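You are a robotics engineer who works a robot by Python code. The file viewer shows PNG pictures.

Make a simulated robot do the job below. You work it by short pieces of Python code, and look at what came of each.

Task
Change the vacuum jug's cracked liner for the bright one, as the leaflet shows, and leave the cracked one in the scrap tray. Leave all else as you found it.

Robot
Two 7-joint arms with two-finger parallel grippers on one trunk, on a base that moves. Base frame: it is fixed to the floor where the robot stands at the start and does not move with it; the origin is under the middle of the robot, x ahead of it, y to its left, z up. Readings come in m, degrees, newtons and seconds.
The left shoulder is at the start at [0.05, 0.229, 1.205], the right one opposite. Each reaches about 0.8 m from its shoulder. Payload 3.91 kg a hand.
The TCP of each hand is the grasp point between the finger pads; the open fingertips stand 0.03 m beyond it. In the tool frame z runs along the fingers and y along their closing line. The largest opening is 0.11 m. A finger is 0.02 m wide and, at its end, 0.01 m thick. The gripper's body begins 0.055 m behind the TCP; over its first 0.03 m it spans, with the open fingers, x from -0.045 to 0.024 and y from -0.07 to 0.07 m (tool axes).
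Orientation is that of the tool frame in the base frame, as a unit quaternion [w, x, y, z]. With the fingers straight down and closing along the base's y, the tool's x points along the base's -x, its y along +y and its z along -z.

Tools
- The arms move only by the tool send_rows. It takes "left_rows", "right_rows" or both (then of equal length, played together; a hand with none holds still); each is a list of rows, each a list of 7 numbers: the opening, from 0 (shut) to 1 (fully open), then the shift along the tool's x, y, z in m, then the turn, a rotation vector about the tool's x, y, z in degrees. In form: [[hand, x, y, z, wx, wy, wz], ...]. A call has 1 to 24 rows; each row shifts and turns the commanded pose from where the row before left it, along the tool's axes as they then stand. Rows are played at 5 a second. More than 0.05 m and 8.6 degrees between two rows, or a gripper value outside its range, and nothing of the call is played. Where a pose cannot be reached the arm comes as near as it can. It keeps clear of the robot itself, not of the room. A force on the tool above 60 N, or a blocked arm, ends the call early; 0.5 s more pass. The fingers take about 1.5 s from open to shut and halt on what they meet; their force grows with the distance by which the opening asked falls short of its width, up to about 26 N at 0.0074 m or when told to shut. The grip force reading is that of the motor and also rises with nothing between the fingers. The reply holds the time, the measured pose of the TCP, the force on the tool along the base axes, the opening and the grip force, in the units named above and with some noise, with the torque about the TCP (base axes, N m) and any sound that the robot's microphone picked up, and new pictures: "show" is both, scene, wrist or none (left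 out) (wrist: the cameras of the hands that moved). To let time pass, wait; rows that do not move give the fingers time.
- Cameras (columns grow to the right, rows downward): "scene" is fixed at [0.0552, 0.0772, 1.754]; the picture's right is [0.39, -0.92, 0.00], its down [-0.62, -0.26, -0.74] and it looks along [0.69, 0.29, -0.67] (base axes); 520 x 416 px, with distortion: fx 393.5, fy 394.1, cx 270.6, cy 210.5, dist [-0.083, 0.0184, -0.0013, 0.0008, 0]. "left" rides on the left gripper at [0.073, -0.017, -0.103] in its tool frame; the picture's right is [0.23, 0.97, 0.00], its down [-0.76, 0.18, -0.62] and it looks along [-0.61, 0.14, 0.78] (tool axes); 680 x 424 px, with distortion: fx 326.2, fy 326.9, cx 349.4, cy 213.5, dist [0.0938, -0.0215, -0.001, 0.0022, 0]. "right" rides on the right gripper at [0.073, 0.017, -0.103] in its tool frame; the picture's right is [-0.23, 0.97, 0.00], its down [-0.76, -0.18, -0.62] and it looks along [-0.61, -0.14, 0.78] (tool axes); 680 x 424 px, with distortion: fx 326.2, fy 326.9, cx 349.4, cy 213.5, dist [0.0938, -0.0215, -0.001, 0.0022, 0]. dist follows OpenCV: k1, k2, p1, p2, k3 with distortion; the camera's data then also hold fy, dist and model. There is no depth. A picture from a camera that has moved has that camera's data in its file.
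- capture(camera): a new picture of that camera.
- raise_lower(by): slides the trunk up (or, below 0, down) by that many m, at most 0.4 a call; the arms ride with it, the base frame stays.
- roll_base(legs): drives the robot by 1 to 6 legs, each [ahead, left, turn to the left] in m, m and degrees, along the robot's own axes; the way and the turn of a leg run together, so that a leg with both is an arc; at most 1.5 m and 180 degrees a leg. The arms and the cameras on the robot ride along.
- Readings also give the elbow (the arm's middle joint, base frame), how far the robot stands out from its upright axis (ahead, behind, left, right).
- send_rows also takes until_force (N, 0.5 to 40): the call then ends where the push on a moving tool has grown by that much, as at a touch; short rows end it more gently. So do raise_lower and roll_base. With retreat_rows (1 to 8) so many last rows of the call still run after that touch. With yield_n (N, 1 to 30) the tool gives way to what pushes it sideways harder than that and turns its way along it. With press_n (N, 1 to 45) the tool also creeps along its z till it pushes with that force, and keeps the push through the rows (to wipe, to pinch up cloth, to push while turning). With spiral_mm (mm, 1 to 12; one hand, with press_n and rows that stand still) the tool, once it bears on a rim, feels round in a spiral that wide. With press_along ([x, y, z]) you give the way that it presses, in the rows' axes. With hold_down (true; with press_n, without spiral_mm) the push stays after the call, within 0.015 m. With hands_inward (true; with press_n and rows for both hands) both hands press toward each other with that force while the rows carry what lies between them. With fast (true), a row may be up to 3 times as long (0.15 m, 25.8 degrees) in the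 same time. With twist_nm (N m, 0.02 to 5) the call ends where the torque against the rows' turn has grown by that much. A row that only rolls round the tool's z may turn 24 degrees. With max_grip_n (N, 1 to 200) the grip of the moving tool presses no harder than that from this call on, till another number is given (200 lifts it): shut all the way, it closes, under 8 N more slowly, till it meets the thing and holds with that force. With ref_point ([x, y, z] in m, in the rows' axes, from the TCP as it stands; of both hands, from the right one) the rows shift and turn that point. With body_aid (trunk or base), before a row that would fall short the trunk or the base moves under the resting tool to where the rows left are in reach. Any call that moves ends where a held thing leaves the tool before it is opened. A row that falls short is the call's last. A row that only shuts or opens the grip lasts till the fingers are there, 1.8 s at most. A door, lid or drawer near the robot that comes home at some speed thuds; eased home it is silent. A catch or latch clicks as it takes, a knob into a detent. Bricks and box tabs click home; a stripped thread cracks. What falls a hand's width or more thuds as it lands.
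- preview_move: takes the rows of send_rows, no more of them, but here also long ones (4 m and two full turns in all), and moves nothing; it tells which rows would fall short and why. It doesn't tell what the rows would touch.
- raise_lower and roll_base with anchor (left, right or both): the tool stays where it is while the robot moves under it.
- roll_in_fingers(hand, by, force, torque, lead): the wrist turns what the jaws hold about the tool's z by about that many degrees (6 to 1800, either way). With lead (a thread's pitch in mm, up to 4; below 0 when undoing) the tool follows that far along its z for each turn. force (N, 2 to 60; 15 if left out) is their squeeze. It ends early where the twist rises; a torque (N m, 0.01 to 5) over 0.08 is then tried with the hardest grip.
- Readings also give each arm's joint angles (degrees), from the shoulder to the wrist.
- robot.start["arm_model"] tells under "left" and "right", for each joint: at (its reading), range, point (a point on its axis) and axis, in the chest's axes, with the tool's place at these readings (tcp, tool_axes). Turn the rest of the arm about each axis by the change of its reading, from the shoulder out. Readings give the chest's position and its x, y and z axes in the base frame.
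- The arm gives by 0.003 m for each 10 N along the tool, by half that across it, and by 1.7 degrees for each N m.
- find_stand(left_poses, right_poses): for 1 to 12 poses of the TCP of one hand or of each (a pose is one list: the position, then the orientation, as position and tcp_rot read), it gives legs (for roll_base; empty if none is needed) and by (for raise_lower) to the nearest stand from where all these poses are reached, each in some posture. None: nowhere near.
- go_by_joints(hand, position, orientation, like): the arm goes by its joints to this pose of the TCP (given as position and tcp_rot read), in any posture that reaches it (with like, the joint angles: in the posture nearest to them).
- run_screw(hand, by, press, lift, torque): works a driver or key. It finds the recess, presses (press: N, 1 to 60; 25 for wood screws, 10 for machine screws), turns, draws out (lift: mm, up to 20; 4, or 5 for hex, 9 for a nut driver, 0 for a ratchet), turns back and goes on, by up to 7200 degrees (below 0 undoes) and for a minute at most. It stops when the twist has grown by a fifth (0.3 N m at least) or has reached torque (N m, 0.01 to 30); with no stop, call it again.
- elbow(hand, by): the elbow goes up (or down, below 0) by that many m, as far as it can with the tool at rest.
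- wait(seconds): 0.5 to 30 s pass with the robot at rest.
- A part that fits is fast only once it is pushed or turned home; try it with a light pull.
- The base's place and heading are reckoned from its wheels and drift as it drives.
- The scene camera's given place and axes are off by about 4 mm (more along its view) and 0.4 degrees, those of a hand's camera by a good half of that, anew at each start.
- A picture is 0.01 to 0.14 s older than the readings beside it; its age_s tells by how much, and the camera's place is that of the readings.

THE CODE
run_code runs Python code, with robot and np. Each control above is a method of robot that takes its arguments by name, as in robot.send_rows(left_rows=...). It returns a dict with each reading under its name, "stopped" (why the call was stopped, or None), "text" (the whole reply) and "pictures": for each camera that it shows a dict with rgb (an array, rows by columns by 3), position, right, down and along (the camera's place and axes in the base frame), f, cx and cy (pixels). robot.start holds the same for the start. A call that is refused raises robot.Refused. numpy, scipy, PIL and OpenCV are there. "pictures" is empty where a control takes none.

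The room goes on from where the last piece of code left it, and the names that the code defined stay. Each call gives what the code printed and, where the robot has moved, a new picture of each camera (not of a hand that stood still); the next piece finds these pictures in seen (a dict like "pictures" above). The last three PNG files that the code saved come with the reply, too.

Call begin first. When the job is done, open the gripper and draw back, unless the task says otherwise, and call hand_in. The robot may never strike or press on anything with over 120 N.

Request:
begin()

```text
The code runs in /workdir/runs/start0.
time: 0.0
left_position: [0.3001, 0.4521, 1.1345]
left_tcp_rot: [0.001, -0.001, 1.0, 0.0]
left_ft_force: [-0.7, 0.3, 0.0]
left_wrist_torque: [-0.02, -0.01, 0.02]
left_opening: 0.1099
left_finger_force: 0.1
left_joint angles: [36.4, 108.6, -23.9, 116.3, 109.6, -95.4, 17.9]
left_elbow: [0.0128, 0.5267, 1.2915]
right_position: [0.4124, 0.0548, 1.0908]
right_tcp_rot: [0.0, 0.001, 1.0, 0.0]
right_ft_force: [0.5, 0.1, -0.3]
right_wrist_torque: [-0.01, 0.04, 0.0]
right_opening: 0.1099
right_finger_force: 0.1
right_joint angles: [93.9, 5.0, -80.7, 87.8, -86.5, 99.7, -96.4]
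right_elbow: [0.3603, -0.2334, 1.2295]
trunk travel left (down, up): [-0.425, 0.078]
robot x, y, heading: [-0.0033, 0.0018, -0.1]
stands out: [0.458, 0.295, 0.591, 0.295]
chest position: [0.0001, 0.0001, 1.2046]
chest axes: [[1.0, 0.0, 0.0], [0.0, 1.0, 0.0], [0.0, 0.0, 1.0]]
at 0 s; pictures: scene, right, left
```

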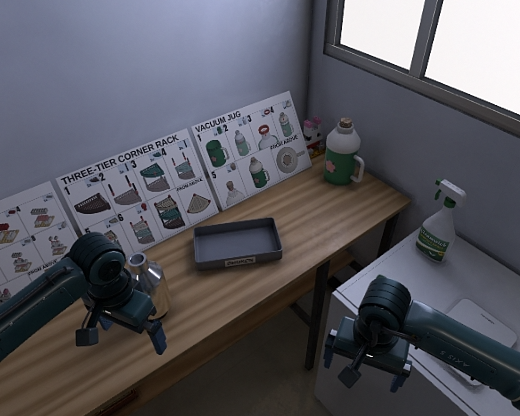

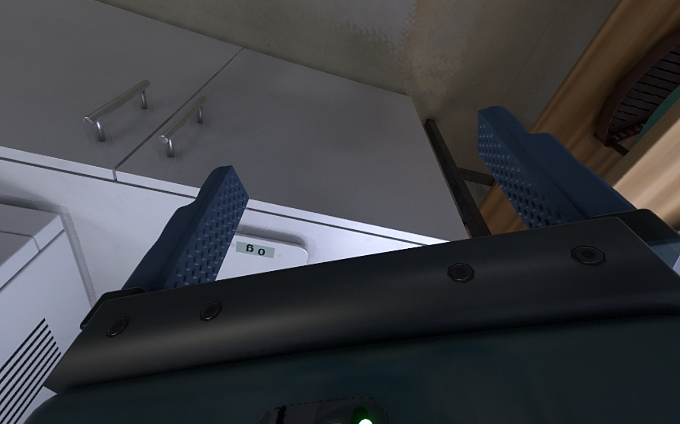

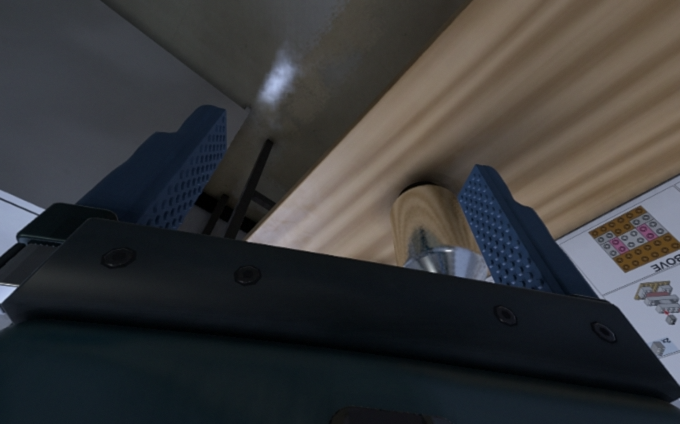

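```python
from PIL import Image
import cv2
print(robot.start.keys())
print(robot.start['arm_model'])
p=robot.start['pictures']['scene']
print({k:v for k,v in p.items() if k!='rgb'})
im=Image.fromarray(p['rgb'])
im.crop((170,70,390,230)).resize((1320,960),Image.LANCZOS).save('a.png')
im.resize((1300,1040),Image.LANCZOS).save('b.png')
```

```text
dict_keys(['stopped', 'text', 'time', 'left_position', 'left_tcp_rot', 'left_ft_force', 'left_wrist_torque', 'left_opening', 'left_finger_force', 'left_joint angles', 'left_elbow', 'right_position', 'right_tcp_rot', 'right_ft_force', 'right_wrist_torque', 'right_opening', 'right_finger_force', 'right_joint angles', 'right_elbow', 'trunk travel left (down, up)', 'robot x, y, heading', 'stands out', 'chest position', 'chest axes', 'pictures', 'arm_model'])
{'left': {'at': [36.38, 108.64, -23.94, 116.34, 109.55, -95.36, 17.85], 'range': [[-66.0, 170.0], [-23.0, 147.0], [-147.0, 147.0], [2.0, 144.0], [-164.0, 164.0], [-115.0, 115.0], [-172.0, 172.0]], 'point': [[0.05, 0.1646, 0.0], [0.05, 0.229, 0.0], [0.0324, 0.3171, 0.0239], [0.0105, 0.5253, 0.0844], [0.1067, 0.5143, 0.1001], [0.3001, 0.4522, 0.1193], [0.3001, 0.4522, 0.0643]], 'axis': [[0.0, -1.0, 0.0], [0.8051, 0.0, 0.5931], [0.1895, -0.9476, -0.2573], [0.1869, 0.2921, -0.938], [-0.9479, 0.3042, -0.0942], [-0.3055, -0.9522, -0.0006], [-0.0009, -0.0003, 1.0]], 'slides': [False, False, False, False, False, False, False], 'tcp': [0.3002, 0.4523, -0.0707], 'tool_axes': [[-1.0, -0.0011, -0.0009], [-0.0011, 1.0, 0.0003], [0.0009, 0.0003, -1.0]]}, 'right': {'at': [93.86, 4.96, -80.72, 87.84, -86.47, 99.7, -96.42], 'range': [[-66.0, 170.0], [-23.0, 147.0], [-147.0, 147.0], [2.0, 144.0], [-164.0, 164.0], [-115.0, 115.0], [-172.0, 172.0]], 'point': [[0.05, -0.1646, 0.0], [0.05, -0.229, 0.0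], [0.1424, -0.237, 0.0062], [0.3596, -0.2361, 0.0241], [0.3902, -0.1446, 0.0416], [0.4129, 0.0552, 0.0761], [0.4129, 0.0552, 0.0211]], 'axis': [[0.0, -1.0, 0.0], [0.0674, 0.0, -0.9977], [0.994, -0.0865, 0.0671], [-0.0804, -0.1606, 0.9837], [0.1117, 0.9793, 0.1691], [-0.9936, 0.1133, -0.0001], [0.0001, 0.0005, -1.0]], 'slides': [False, False, False, False, False, False, False], 'tcp': [0.413, 0.0553, -0.1139], 'tool_axes': [[-1.0, 0.0015, -0.0001], [0.0015, 1.0, 0.0005], [0.0001, 0.0005, -1.0]]}}
{'position': array([0.0552, 0.0772, 1.754 ]), 'right': array([ 0.3861, -0.9225,  0.    ]), 'down': array([-0.6177, -0.2585, -0.7427]), 'along': array([ 0.6851,  0.2867, -0.6696]), 'f': 393.5, 'cx': 270.6, 'cy': 210.5, 'fy': 394.1, 'dist': array([-0.083 ,  0.0184, -0.0013,  0.0008,  0.    ]), 'model': 'radial', 'age_s': 0.032}
at 0 s; pictures: a.png, b.png
```

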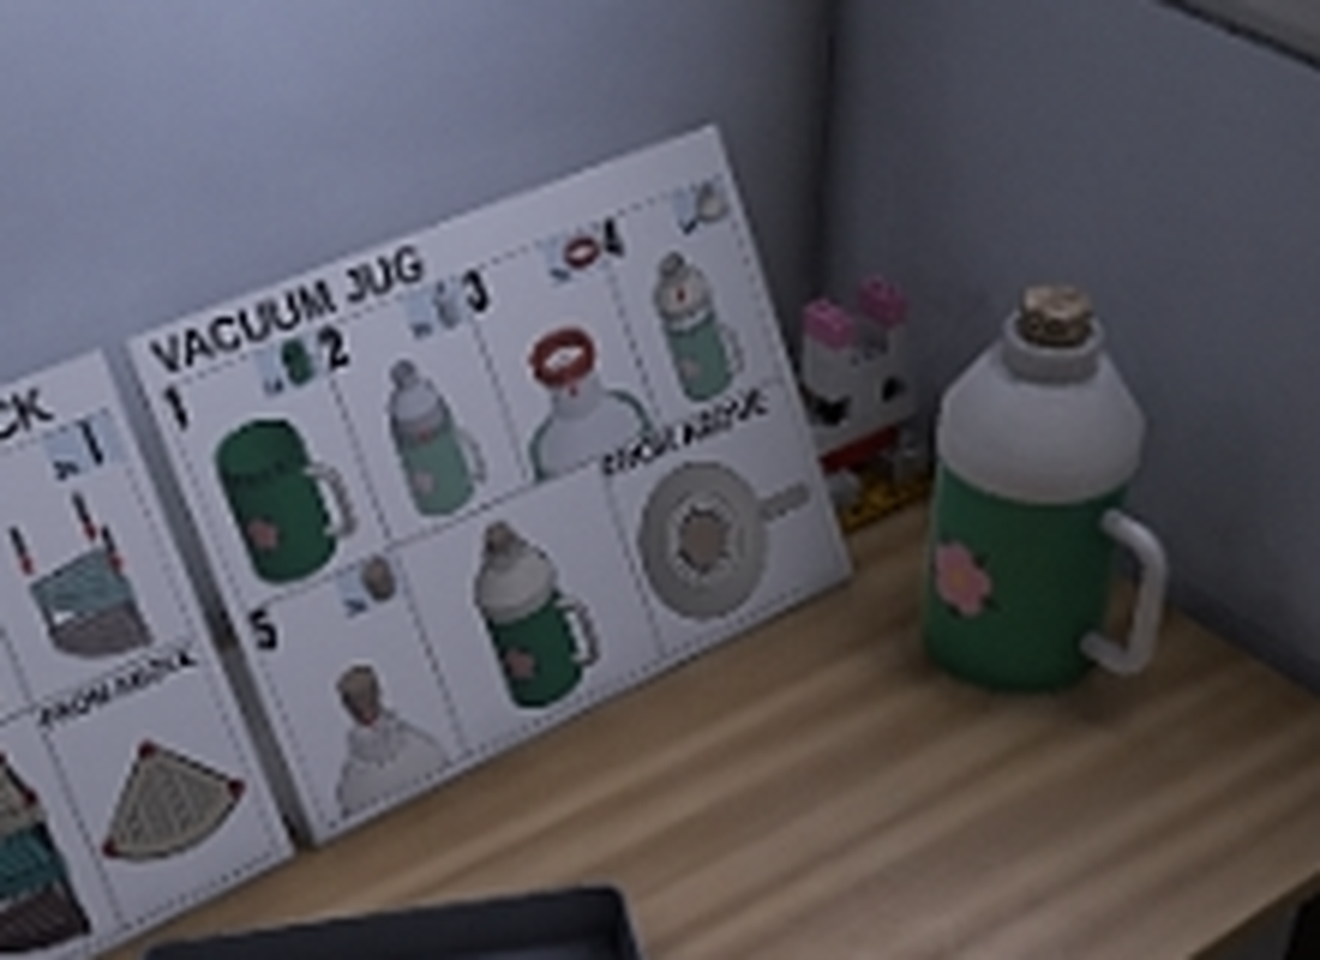

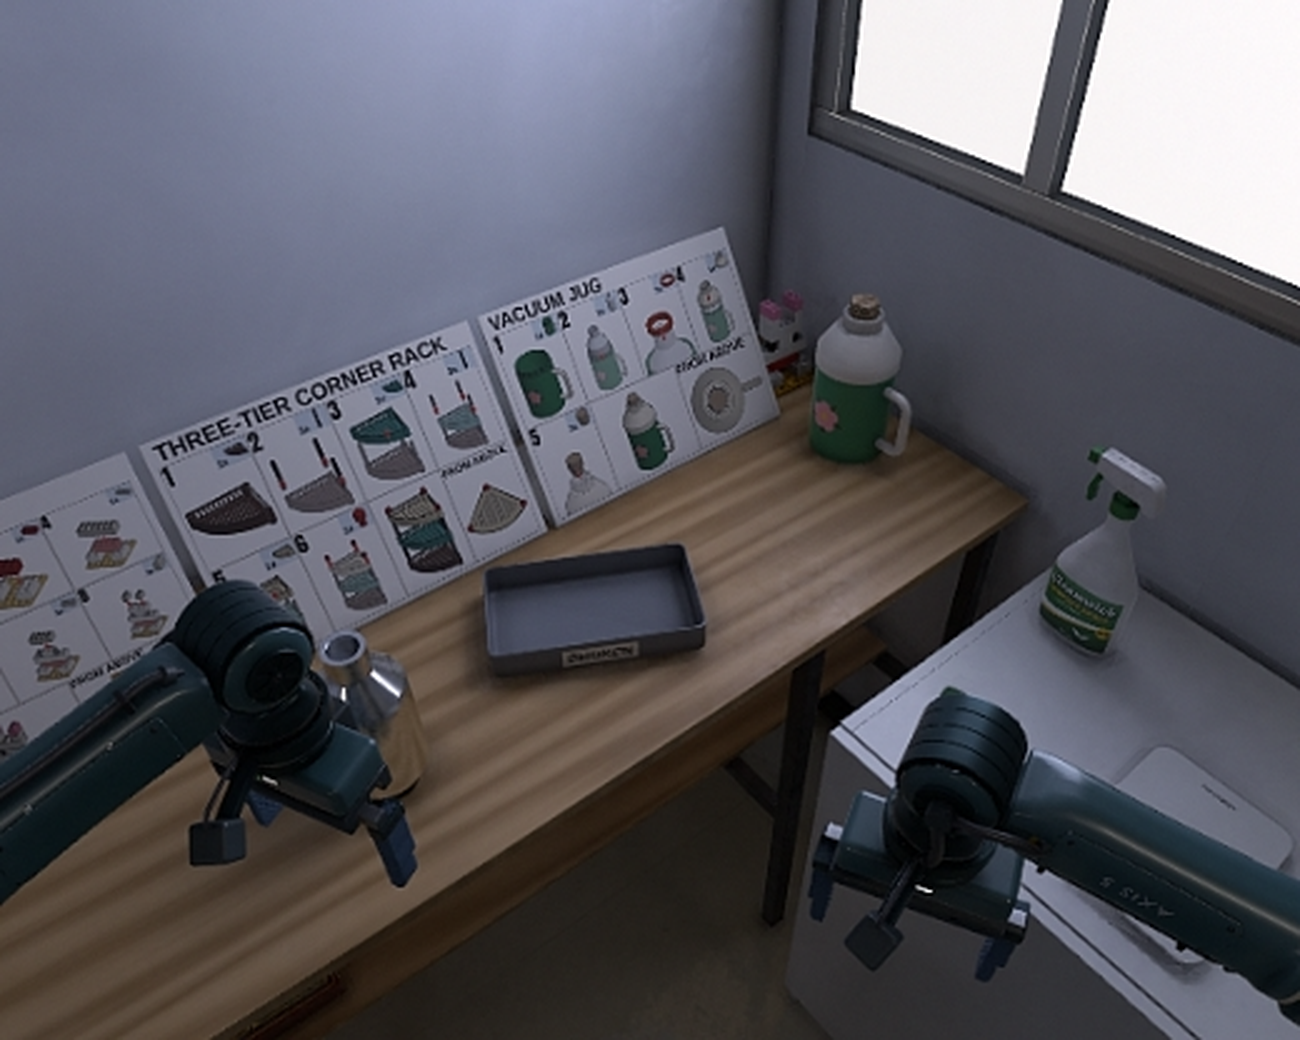

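```python
from scipy.spatial.transform import Rotation as Rot
np.set_printoptions(precision=4,suppress=True,linewidth=160)
def K(p): return np.array([[p['f'],0,p['cx']],[0,p.get('fy',p['f']),p['cy']],[0,0,1.]])
def ray(p,u,v):
    x=cv2.undistortPointsIter(np.array([[[u,v]]],float),K(p),np.array(p['dist'],float),None,None,(cv2.TERM_CRITERIA_COUNT|cv2.TERM_CRITERIA_EPS,50,1e-9))[0,0]
    d=np.array(p['right'])*x[0]+np.array(p['down'])*x[1]+np.array(p['along'])
    return np.array(p['position']),d/np.linalg.norm(d)
def onz(p,u,v,z):
    o,d=ray(p,u,v); return o+d*(z-o[2])/d[2]
def proj(p,P):
    P=np.atleast_2d(np.array(P,float))-p['position']
    c=np.stack([P@p['right'],P@p['down'],P@p['along']],1)
    uv,_=cv2.projectPoints(c,np.zeros(3),np.zeros(3),K(p),np.array(p['dist'],float))
    return uv[:,0,:]
def tri(obs):
    A=np.zeros((3,3));b=np.zeros(3);rs=[]
    for p,u,v in obs:
        o,d=ray(p,u,v);M=np.eye(3)-np.outer(d,d);A+=M;b+=M@o;rs.append((o,M))
    X=np.linalg.solve(A,b)
    return X,[round(float(np.linalg.norm(M@(X-o))),4) for o,M in rs]
def crop(p,box,s,name,gain=1.0,grid=0):
    a=p['rgb'] if isinstance(p,dict) else p
    a=np.clip(a.astype(float)*gain,0,255).astype(np.uint8)
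    im=Image.fromarray(a).crop(box).resize((int((box[2]-box[0])*s),int((box[3]-box[1])*s)),Image.BICUBIC)
    if grid:
        from PIL import ImageDraw
        d=ImageDraw.Draw(im)
        for u in range((box[0]//grid+1)*grid,box[2],grid):
            x=(u+0.5-box[0])*s; d.line([(x,0),(x,8)],fill=(255,255,0)); d.text((x+2,8),str(u),fill=(255,255,0))
        for v in range((box[1]//grid+1)*grid,box[3],grid):
            y=(v+0.5-box[1])*s; d.line([(0,y),(8,y)],fill=(255,255,0)); d.text((10,y-5),str(v),fill=(255,255,0))
    im.save(name)
S0=robot.start['pictures']
sc=S0['scene']
print('table corner leg: ', tri([(sc,308,368),(S0['right'],430,122)]))
print('cab top corner', tri([(sc,333.5,292),(S0['right'],445,240)]))
print('cab bottom corner', tri([(sc,315,396),(S0['right'],411,96)]))
for z in (0.7,0.75,0.8):
    print(z,[onz(sc,*uv,z) for uv in [(411,201),(130,416),(340,175),(238,248),(153,305),(311,167),(222,210)]])
    print('   left',[onz(S0['left'],*uv,z) for uv in [(470,0),(248,238),(425,185)]])
```

```text
table corner leg:  (array([0.819 , 0.2277, 0.1815]), [0.0001, 0.0001])
cab top corner (array([0.9062, 0.1824, 0.6253]), [0.0112, 0.0112])
cab bottom corner (array([0.6701, 0.1606, 0.3067]), [0.0061, 0.0061])
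0.7 [array([1.4124, 0.0135, 0.7   ]), array([0.2601, 0.558 , 0.7   ]), array([1.4705, 0.3342, 0.7   ]), array([0.901 , 0.5592, 0.7   ]), array([0.5733, 0.7012, 0.7   ]), array([1.4779, 0.4727, 0.7   ]), array([1.061 , 0.7095, 0.7   ])]
   left [array([0.2509, 0.6074, 0.7   ]), array([0.7649, 0.3299, 0.7   ]), array([0.5419, 0.6618, 0.7   ])]
0.75 [array([1.3481, 0.0165, 0.75  ]), array([0.2504, 0.5352, 0.75  ]), array([1.4034, 0.322 , 0.75  ]), array([0.8609, 0.5364, 0.75  ]), array([0.5487, 0.6716, 0.75  ]), array([1.4104, 0.4539, 0.75  ]), array([1.0133, 0.6795, 0.75  ])]
   left [array([0.2486, 0.5913, 0.75  ]), array([0.7148, 0.3397, 0.75  ]), array([0.5126, 0.6407, 0.75  ])]
0.8 [array([1.2837, 0.0195, 0.8   ]), array([0.2407, 0.5124, 0.8   ]), array([1.3363, 0.3098, 0.8   ]), array([0.8208, 0.5135, 0.8   ]), array([0.5241, 0.642 , 0.8   ]), array([1.3429, 0.4351, 0.8   ]), array([0.9656, 0.6495, 0.8   ])]
   left [array([0.2463, 0.5753, 0.8   ]), array([0.6646, 0.3495, 0.8   ]), array([0.4832, 0.6195, 0.8   ])]
at 0 s; pictures: none, as the robot has not moved
```

```python
crop(sc,(0,200,260,416),5,'a.png',1.8,20)
crop(sc,(260,150,520,416),4,'b.png',1.8,20)
crop(S0['right'],(0,0,680,424),2,'c.png',1.6,40)
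```

```text
at 0 s; pictures: a.png, b.png, c.png
```

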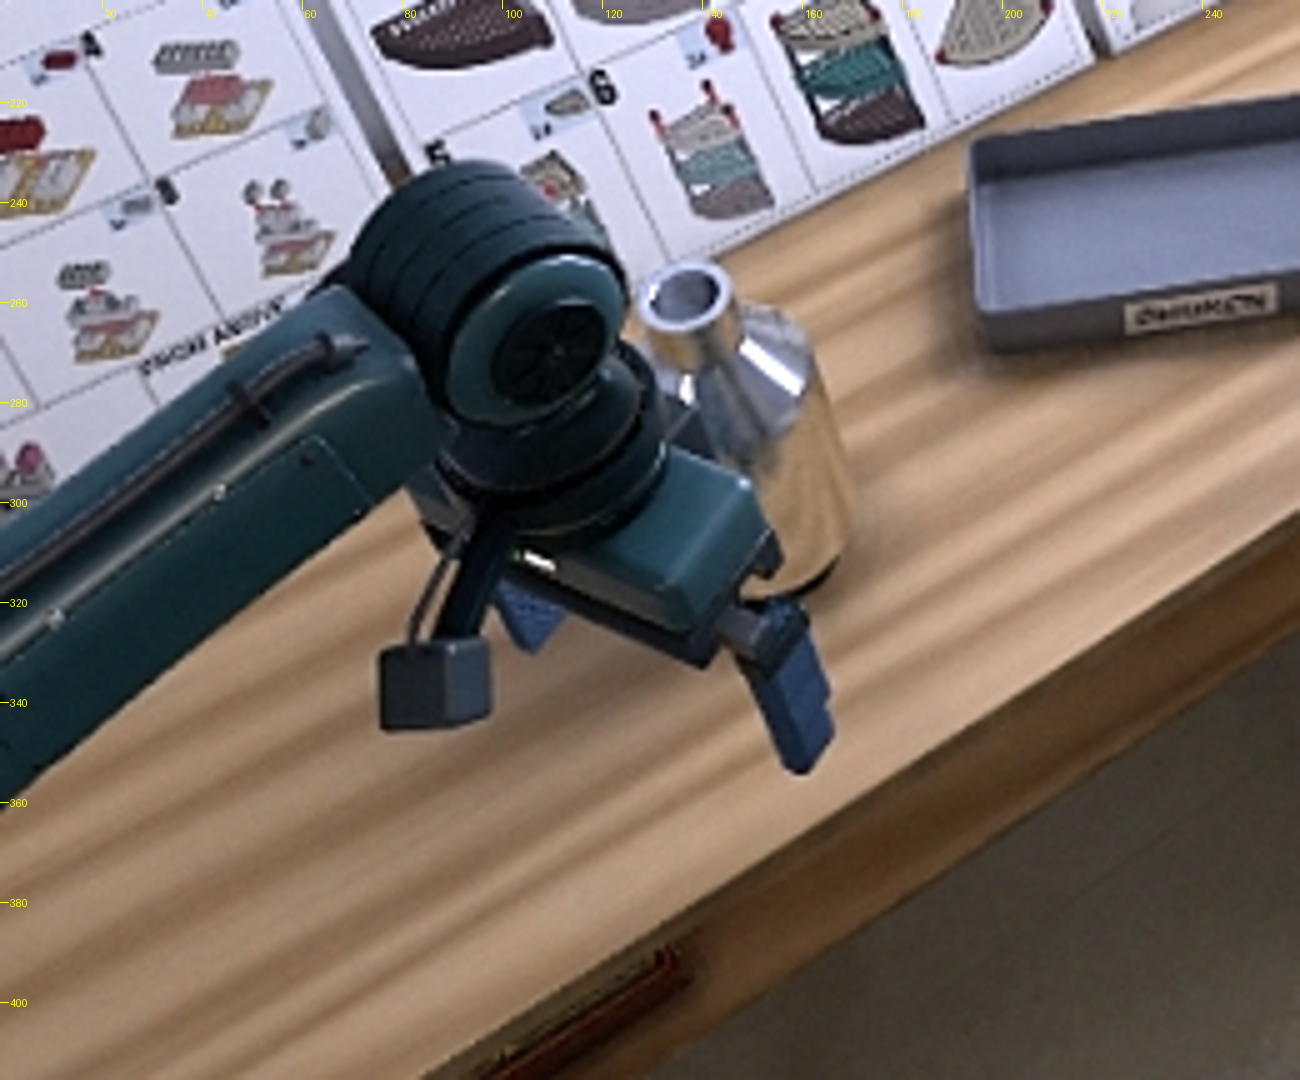

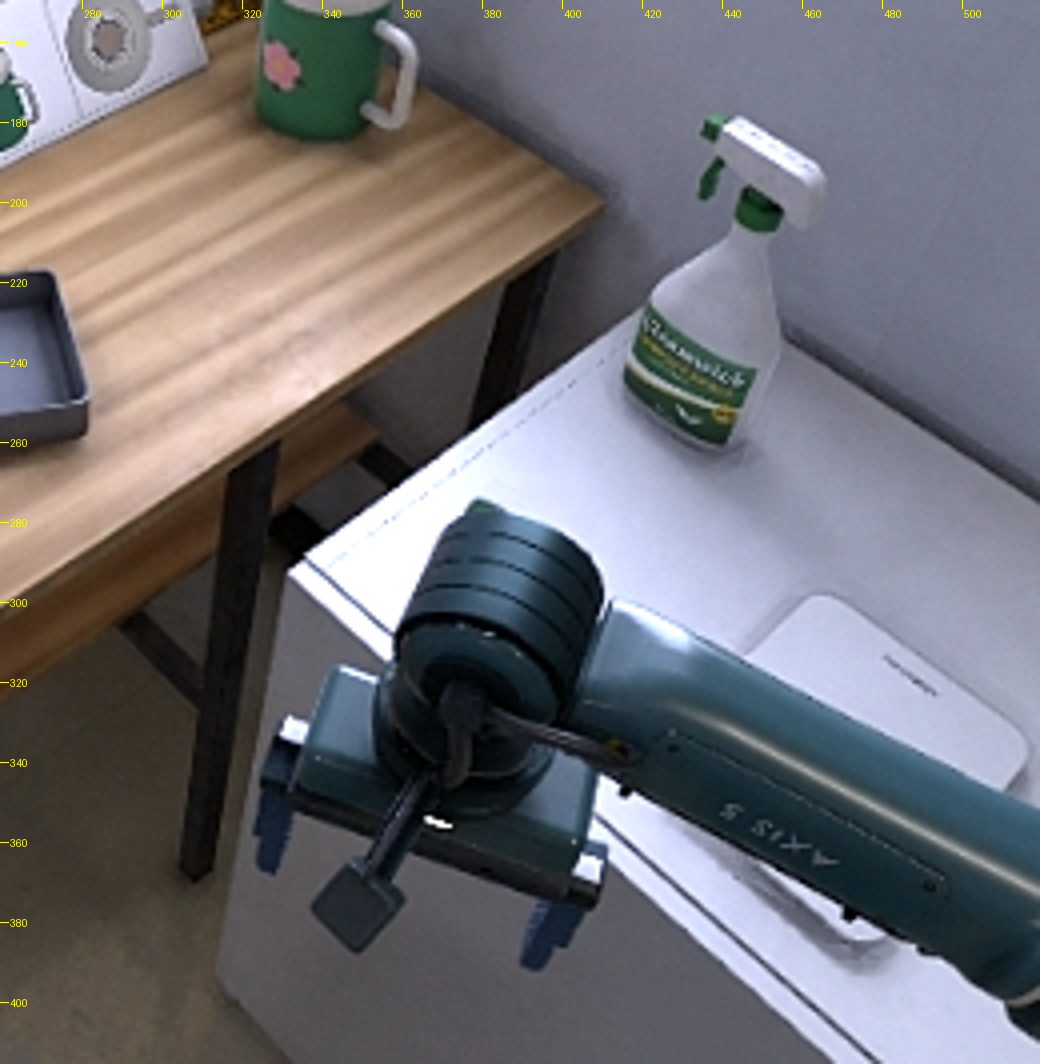

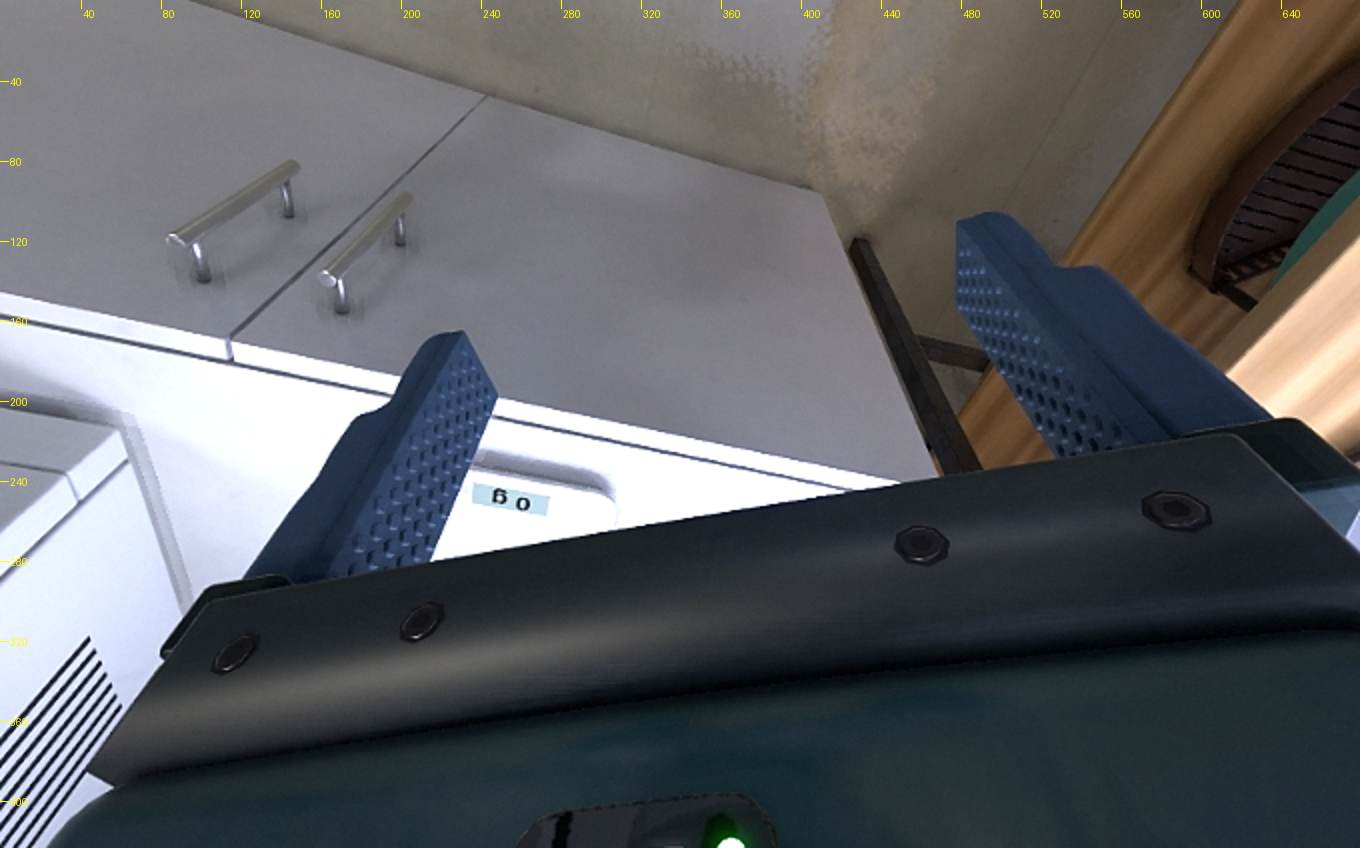

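```python
def line2(a,b):
    d=(b-a)[:2];d/=np.linalg.norm(d);n=np.array([-d[1],d[0]]);return round(np.degrees(np.arctan2(d[1],d[0])),2),round(float(n@a[:2]),4)
for z in (0.65,0.7,0.75,0.8,0.85):
    print(z,line2(onz(sc,83,415.5,z),onz(sc,411,200,z)),line2(onz(S0['left'],470,0,z),onz(S0['left'],248,238,z)),line2(onz(S0['right'],680,135,z),onz(S0['right'],612,192,z)))
for z in (0,0.05,0.1):
    print('cab bottom',z,onz(sc,314,394,z),onz(S0['right'],411,96,z),onz(S0['right'],100,0,z))
for z in (0.6,0.7,0.75,0.8,0.85,0.9):
    print('cab top',z,line2(onz(sc,331,292,z),onz(sc,467,415,z)),line2(onz(S0['right'],455,240,z),onz(S0['right'],0,146,z)),onz(sc,331,292,z))
```

```text
0.65 (np.float64(-28.53), 0.7186) (np.float64(-28.36), 0.6689) (np.float64(-36.56), 0.8797)
0.7 (np.float64(-28.53), 0.6903) (np.float64(-28.36), 0.6536) (np.float64(-36.56), 0.8229)
0.75 (np.float64(-28.53), 0.662) (np.float64(-28.36), 0.6384) (np.float64(-36.56), 0.7661)
0.8 (np.float64(-28.53), 0.6337) (np.float64(-28.36), 0.6232) (np.float64(-36.56), 0.7093)
0.85 (np.float64(-28.53), 0.6055) (np.float64(-28.36), 0.608) (np.float64(-36.56), 0.6526)
cab bottom 0 [0.801  0.1805 0.    ] [0.7914 0.1961 0.    ] [ 0.3131 -0.6774  0.    ]
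cab bottom 0.05 [0.7798 0.1775 0.05  ] [0.7725 0.191  0.05  ] [ 0.3142 -0.646   0.05  ]
cab bottom 0.1 [0.7585 0.1746 0.1   ] [0.7535 0.1858 0.1   ] [ 0.3153 -0.6146  0.1   ]
cab top 0.6 (np.float64(-119.04), 0.7035) (np.float64(-118.22), 0.7349) [0.918 0.204 0.6  ]
cab top 0.7 (np.float64(-119.04), 0.6435) (np.float64(-118.22), 0.6557) [0.8432 0.193  0.7   ]
cab top 0.75 (np.float64(-119.04), 0.6134) (np.float64(-118.22), 0.6161) [0.8058 0.1875 0.75  ]
cab top 0.8 (np.float64(-119.04), 0.5834) (np.float64(-118.22), 0.5765) [0.7684 0.182  0.8   ]
cab top 0.85 (np.float64(-119.04), 0.5534) (np.float64(-118.22), 0.5369) [0.731  0.1765 0.85  ]
cab top 0.9 (np.float64(-119.04), 0.5234) (np.float64(-118.22), 0.4973) [0.6937 0.171  0.9   ]
at 0 s; pictures: none, as the robot has not moved
```

```python
import time
last=dict(robot.start)
def upd(r):
    global last
    for k,v in r.items():
        if k not in('pictures',): last[k]=v
    return r
def q2R(q): return Rot.from_quat([q[1],q[2],q[3],q[0]]).as_matrix()
def R2q(R):
    x,y,z,w=Rot.from_matrix(R).as_quat(); return [float(w),float(x),float(y),float(z)]
def pose(h): return np.array(last[h+'_position'],float),q2R(last[h+'_tcp_rot'])
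G={'left':1.0,'right':1.0}
def Rz(a): return Rot.from_euler('z',a,degrees=True).as_matrix()
def RA(ax,a):
    ax=np.array(ax,float);return Rot.from_rotvec(ax/np.linalg.norm(ax)*np.radians(a)).as_matrix()
def frame(z,x):
    z=np.array(z,float);z/=np.linalg.norm(z);x=np.array(x,float);x=x-z*(x@z);x/=np.linalg.norm(x);return np.stack([x,np.cross(z,x),z],1)
def ori(yaw,pitch,roll=0):
    # fingers point at heading yaw, pitch deg below level; camera on top/behind for roll 0
    c,s=np.cos(np.radians(pitch)),np.sin(np.radians(pitch))
    R=frame([c,0,-s],[s,0,c]); return Rz(yaw)@R@Rz(roll)
def mkrows(p0,R0,p1,R1,g,step=0.03,astep=7,n=None):
    w=Rot.from_matrix(R0.T@R1).as_rotvec();d=np.array(p1,float)-p0
    if n is None: n=max(1,int(np.ceil(np.linalg.norm(d)/step)),int(np.ceil(np.degrees(np.linalg.norm(w))/astep)))
    rows=[]
    for i in range(n):
        Ri=R0@Rot.from_rotvec(w*i/n).as_matrix()
        rows.append([float(g)]+list(map(float,Ri.T@d/n))+list(map(float,np.degrees(w)/n)))
    return rows
def st(h):
    p,R=pose(h)
    print(h,'p',p,'z',R[:,2].round(3),'x',R[:,0].round(3),'F',last[h+'_ft_force'],'T',last[h+'_wrist_torque'],'open',last[h+'_opening'],'gf',last[h+'_finger_force'],'q',last[h+'_joint angles'])
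def extra(r):
    for l in r['text'].split('\n'):
        if not any(l.startswith(s) for s in ('left_','right_','time','trunk travel','robot x','stands out','chest ')) and l.strip(): print('  >>',l)
def send(h,rows,**kw):
    r=None
    for i in range(0,len(rows),24):
        r=upd(robot.send_rows(**{h+'_rows':rows[i:i+24]},**kw))
        extra(r)
        if r['stopped']: print('STOP',r['stopped']);break
    G[h]=rows[-1][0]
    return r
def move(h,p=None,R=None,g=None,step=0.03,astep=7,**kw):
    p0,R0=pose(h)
    p=p0 if p is None else np.array(p,float);R=R0 if R is None else R
    r=send(h,mkrows(p0,R0,p,R,G[h] if g is None else g,step,astep),**kw)
    p1,R1=pose(h);e=np.linalg.norm(p1-p);a=np.degrees(Rot.from_matrix(R1.T@R).magnitude())
    if e>0.004 or a>1.5: print('  off by',round(e,4),round(a,1))
    return r
def rel(h,d,**kw):
    p,R=pose(h);return move(h,p+np.array(d,float),R,**kw)
def prev(h,p,R):
    p0,R0=pose(h)
    r=robot.preview_move(**{h+'_rows':mkrows(p0,R0,p,R,G[h],n=8)});print(r['text'])
def grip(h,g,**kw):
    r=send(h,[[g,0,0,0,0,0,0]],**kw);return r
def cap(c):
    r=robot.capture(camera=c);upd(r);return r['pictures'][c]
p,R=pose('right')
prev('right',p,Rz(-85)@R)
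prev('right',p,Rz(85)@R)
```

```text
every row is in reach
right hand would fall short: row 8 (row 8: joint 7 at its end (1 is at the shoulder); short by 0.001 m and 9.0 degrees; another posture of the arm reaches the last pose; with body_aid the robot looks for a place from which the rows are in reach)
at 0 s; pictures: scene
```

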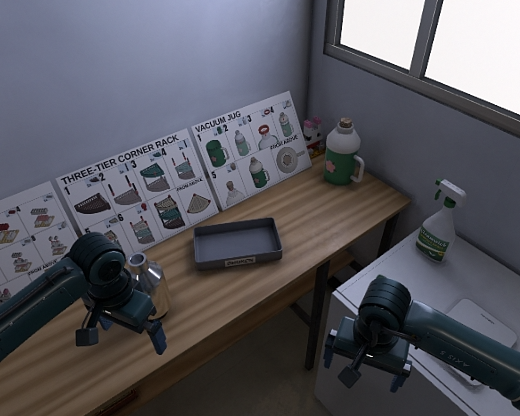

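```python
p,R=pose('right')
move('right',p,Rz(-85)@R);st('right')
A1=cap('right')
p,R=pose('right')
move('right',p,Rz(-80)@R);st('right')
A2=cap('right')
crop(A1,(0,0,680,424),1.5,'a.png',1.6,40)
crop(A2,(0,0,680,424),1.5,'b.png',1.6,40)
```

```text
>> right joints allow a turn about the tool's z of: [180.0, -160.0]
right p [0.4123 0.0549 1.0905] z [-0.001 -0.001 -1.   ] x [-0.081  0.997 -0.001] F [-0.1, 0.4, -0.2] T [0.01, 0.02, -0.02] open 0.1099 gf 0.1 q [95.4, 5.1, -82.5, 87.7, -84.8, 98.2, -11.4]
  >> right joints allow a turn about the tool's z of: [100.0, -240.0]
right p [0.4124 0.0547 1.0911] z [-0.001  0.004 -1.   ] x [0.967 0.254 0.001] F [0.9, -0.2, -1.1] T [-0.02, 0.01, 0.0] open 0.1099 gf 0.1 q [97.4, 5.5, -84.8, 87.9, -82.8, 96.0, 68.3]
at 6 s; pictures: scene, right, a.png, b.png
```

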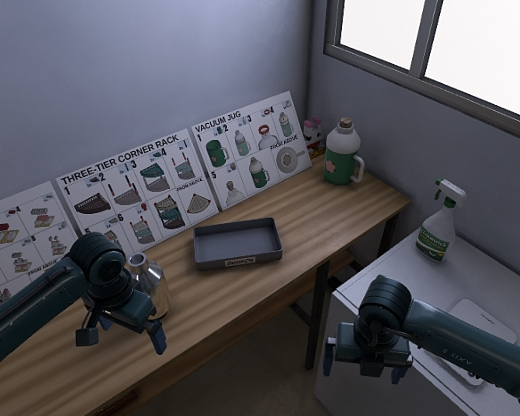

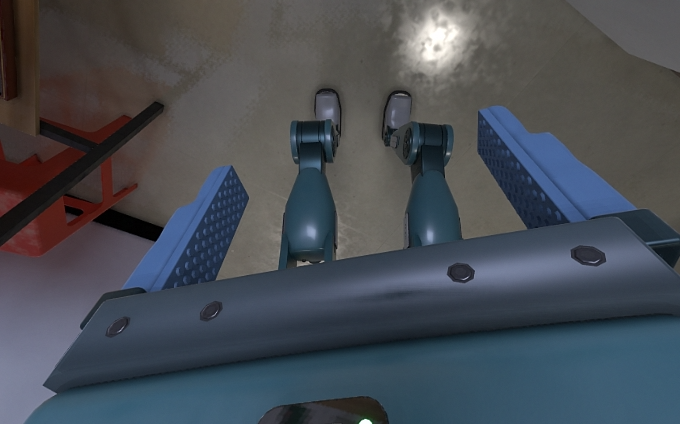

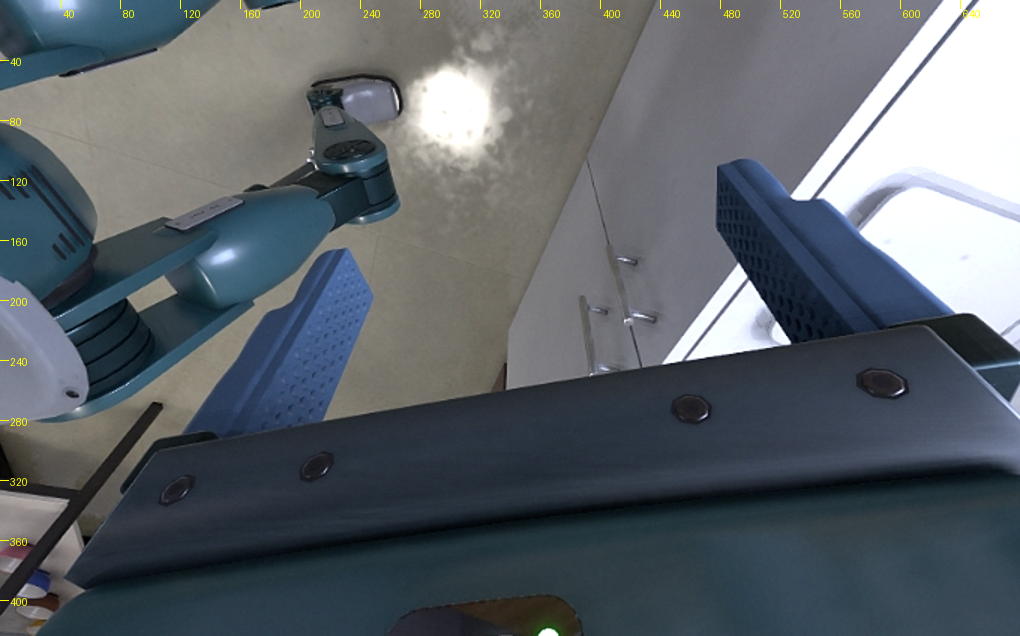

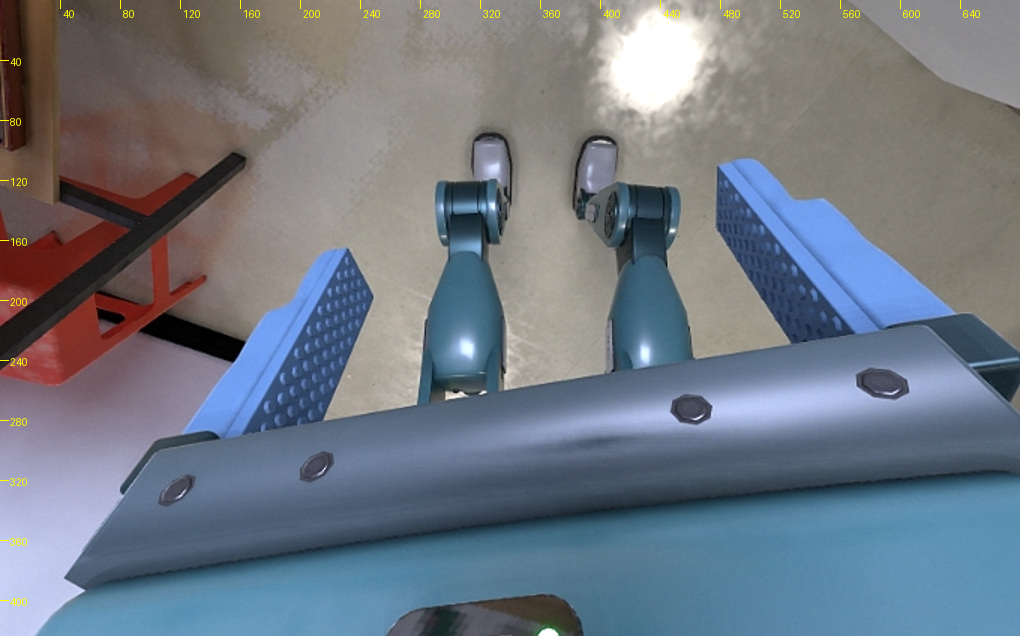

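```python
p,R=pose('right')
move('right',p,ori(0,90));
r=upd(robot.raise_lower(by=0.07));extra(r)
TH=-28.5
eU=Rz(TH)@np.array([1.,0,0]);eV=Rz(TH)@np.array([0,1.,0]);eZ=np.array([0,0,1.])
def W(u,v,z): return u*eU+v*eV+z*eZ
def UV(p): p=np.array(p);return np.array([p@eU,p@eV,p[2]])
def base_to(u,v,hd,**kw):
    x,y,h=last['robot x, y, heading'];t=W(u,v,0)
    d=Rz(-h)@(t-np.array([x,y,0]))
    legs=[]
    if np.linalg.norm(d)>0.003: legs.append([float(d[0]),float(d[1]),0])
    if abs(hd-h)>0.4: legs.append([0,0,float(hd-h)])
    t0=last['time']
    r=upd(robot.roll_base(legs=legs,**kw));extra(r)
    x,y,h=last['robot x, y, heading'];print('base',UV([x,y,0]),h,'stopped',r['stopped'],'dt',last['time']-t0,last['stands out'])
    return r
r=base_to(0.15,0.15,0)
S1=r['pictures']['scene'];print({k:v for k,v in S1.items() if k!='rgb'})
st('left');st('right')
```

```text
>> right joints allow a turn about the tool's z of: [90.0, -250.0]
base [0.15   0.1512 0.    ] -0.2 stopped None dt 2.0 [0.514, 0.295, 0.591, 0.295]
{'position': array([0.0552, 0.0772, 1.754 ]), 'right': array([ 0.3861, -0.9225,  0.    ]), 'down': array([-0.6177, -0.2585, -0.7427]), 'along': array([ 0.6851,  0.2867, -0.6696]), 'f': 393.5, 'cx': 270.6, 'cy': 210.5, 'fy': 394.1, 'dist': array([-0.083 ,  0.0184, -0.0013,  0.0008,  0.    ]), 'model': 'radial', 'age_s': 0.031}
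left p [0.5089 0.5116 1.204 ] z [ 0.  0. -1.] x [-1.  0.  0.] F [-0.9, -0.5, -0.4] T [0.0, 0.01, 0.03] open 0.1099 gf 0.0 q [36.4, 108.5, -23.5, 116.1, 109.6, -95.8, 17.9]
right p [0.6211 0.1142 1.1586] z [ 0.     0.002 -1.   ] x [ 1.    -0.002 -0.   ] F [-1.3, -0.2, 0.6] T [0.0, -0.02, 0.02] open 0.1099 gf 0.1 q [97.8, 5.5, -85.0, 87.9, -82.4, 95.8, 83.1]
at 10 s; pictures: scene, right, left
```

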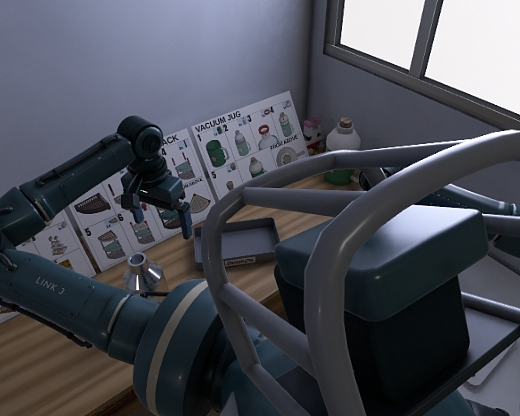

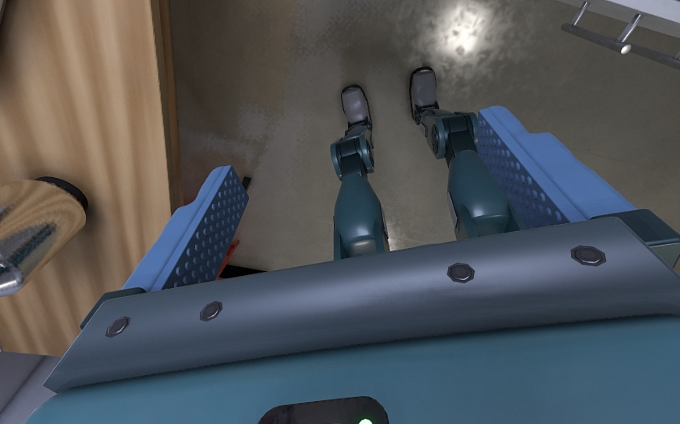

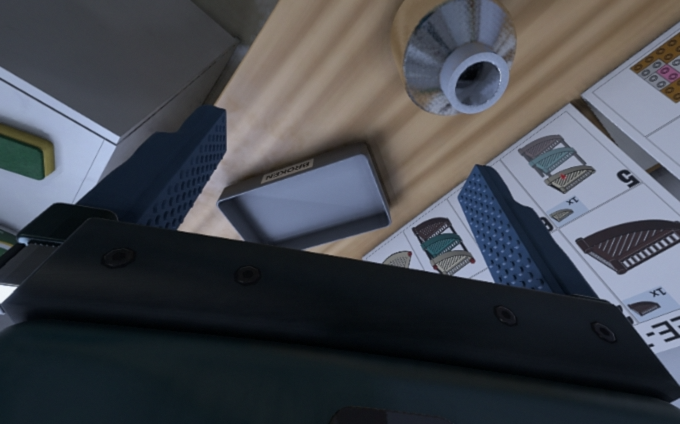

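```python
L1=seen['left']
print('liner mouth',tri([(sc,136.5,258.5),(L1,477,82)]),UV(tri([(sc,136.5,258.5),(L1,477,82)])[0]))
for n,uv in dict(lf_bl=(222,210),lf_br=(311,167),jug=(339,175)).items(): print(n,UV(onz(sc,*uv,0.84)))
prev('left',W(0.55,0.78,1.17),ori(35,60,180))
```

```text
liner mouth (array([0.4898, 0.6013, 1.0581]), [0.0004, 0.0004]) [0.1435 0.7622 1.0581]
lf_bl [0.5166 0.9922 0.84  ]
lf_br [0.9323 0.9842 0.84  ]
jug [0.9809 0.8781 0.84  ]
every row is in reach
at 10 s; pictures: scene
```

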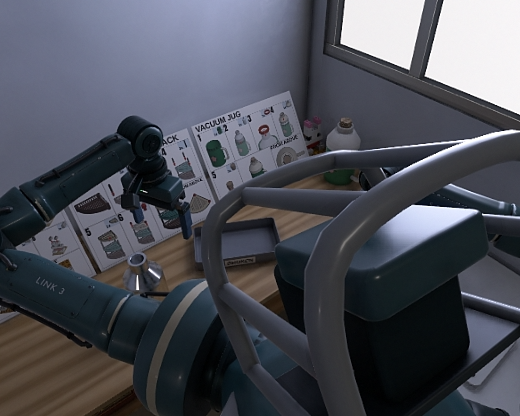

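```python
move('left',W(0.55,0.78,1.17),ori(35,60,180));st('left');print(UV(last['left_elbow']))
L2=cap('left')
Image.fromarray(L2['rgb']).rotate(180).crop((0,100,680,424)).resize((1360,648),Image.BICUBIC).save('a.png')
```

```text
>> left joints allow a turn about the tool's z of: [230.0, -100.0]
left p [0.8564 0.4243 1.1704] z [ 0.411  0.283 -0.866] x [-0.71  -0.497 -0.499] F [-0.6, 0.3, -0.5] T [-0.01, -0.01, 0.02] open 0.1099 gf 0.1 q [-58.8, 146.8, 42.0, 67.3, 98.8, -59.8, 64.0]
[0.2216 0.6268 1.4002]
at 13 s; pictures: scene, left, a.png
```

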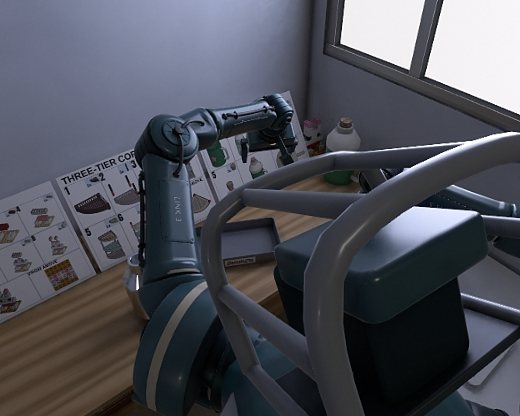

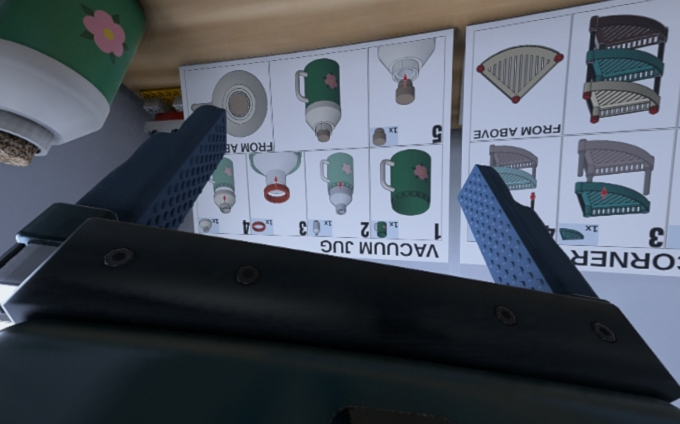

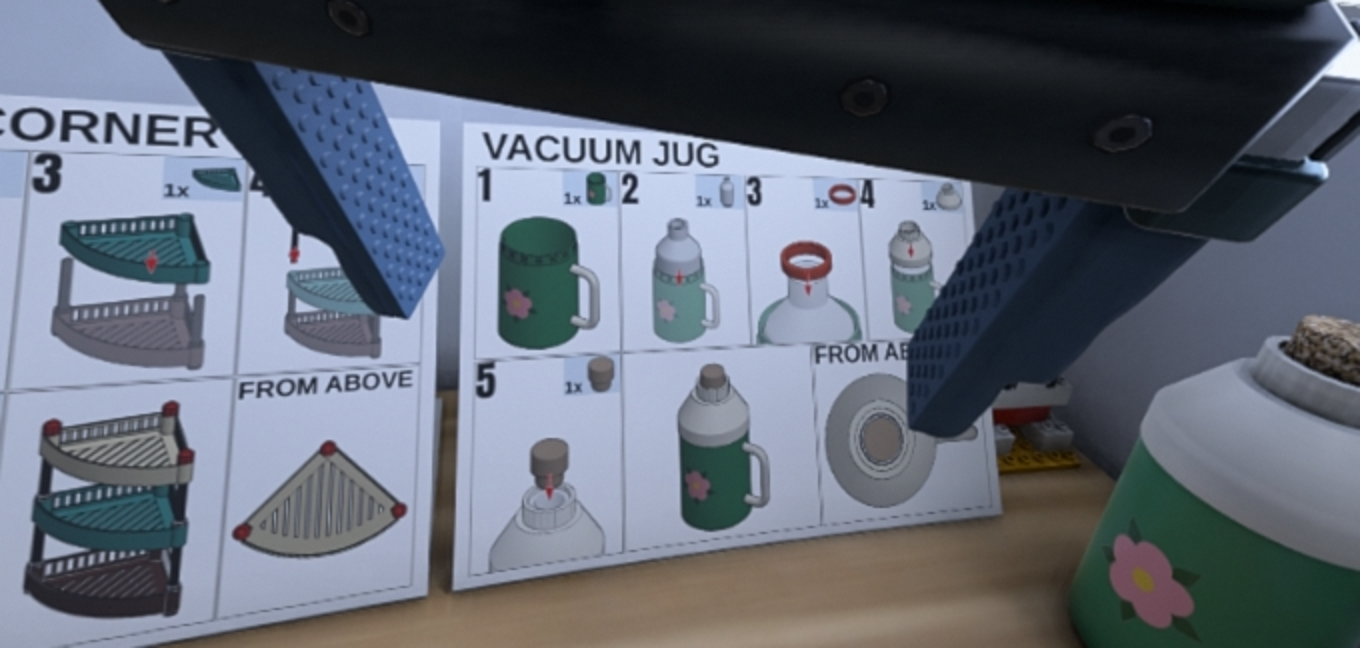

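```python
move('left',W(0.66,0.83,1.14),ori(38,60,180));st('left')
L3=cap('left')
Image.fromarray(L3['rgb']).rotate(180).crop((190,150,520,424)).resize((1320,1096),Image.BICUBIC).save('a.png')
move('left',W(0.66,0.80,1.16),ori(-22,55,180));st('left')
L4=cap('left')
crop(L4,(160,0,560,300),3,'b.png',1.4,20)
```

```text
>> left hand out of reach, approached as far as the arm can: row 1 (row 1: joint 1, 2 at its end (1 is at the shoulder); short by 0.006 m and 0.0 degrees)
  >> left joints allow a turn about the tool's z of: [230.0, -110.0]
  off by 0.1053 2.4
left p [0.8744 0.4223 1.1662] z [ 0.405  0.289 -0.868] x [-0.705 -0.506 -0.497] F [0.0, -0.5, 0.1] T [0.0, 0.02, 0.02] open 0.1099 gf 0.0 q [-66.0, 147.0, 52.3, 60.3, 93.2, -64.1, 61.8]
  >> left hand out of reach, approached as far as the arm can: row 3 (row 3: joint 1, 2 at its end (1 is at the shoulder); short by 0.013 m and 6.0 degrees)
  >> left joints allow a turn about the tool's z of: [220.0, -120.0]
  off by 0.0766 44.5
left p [0.8903 0.4156 1.1629] z [ 0.485  0.189 -0.854] x [-0.788 -0.33  -0.52 ] F [-0.4, 0.5, 0.3] T [-0.02, 0.0, 0.0] open 0.1099 gf 0.0 q [-67.2, 146.1, 53.0, 59.0, 96.3, -57.2, 47.4]
at 15 s; pictures: scene, left, a.png, b.png
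```

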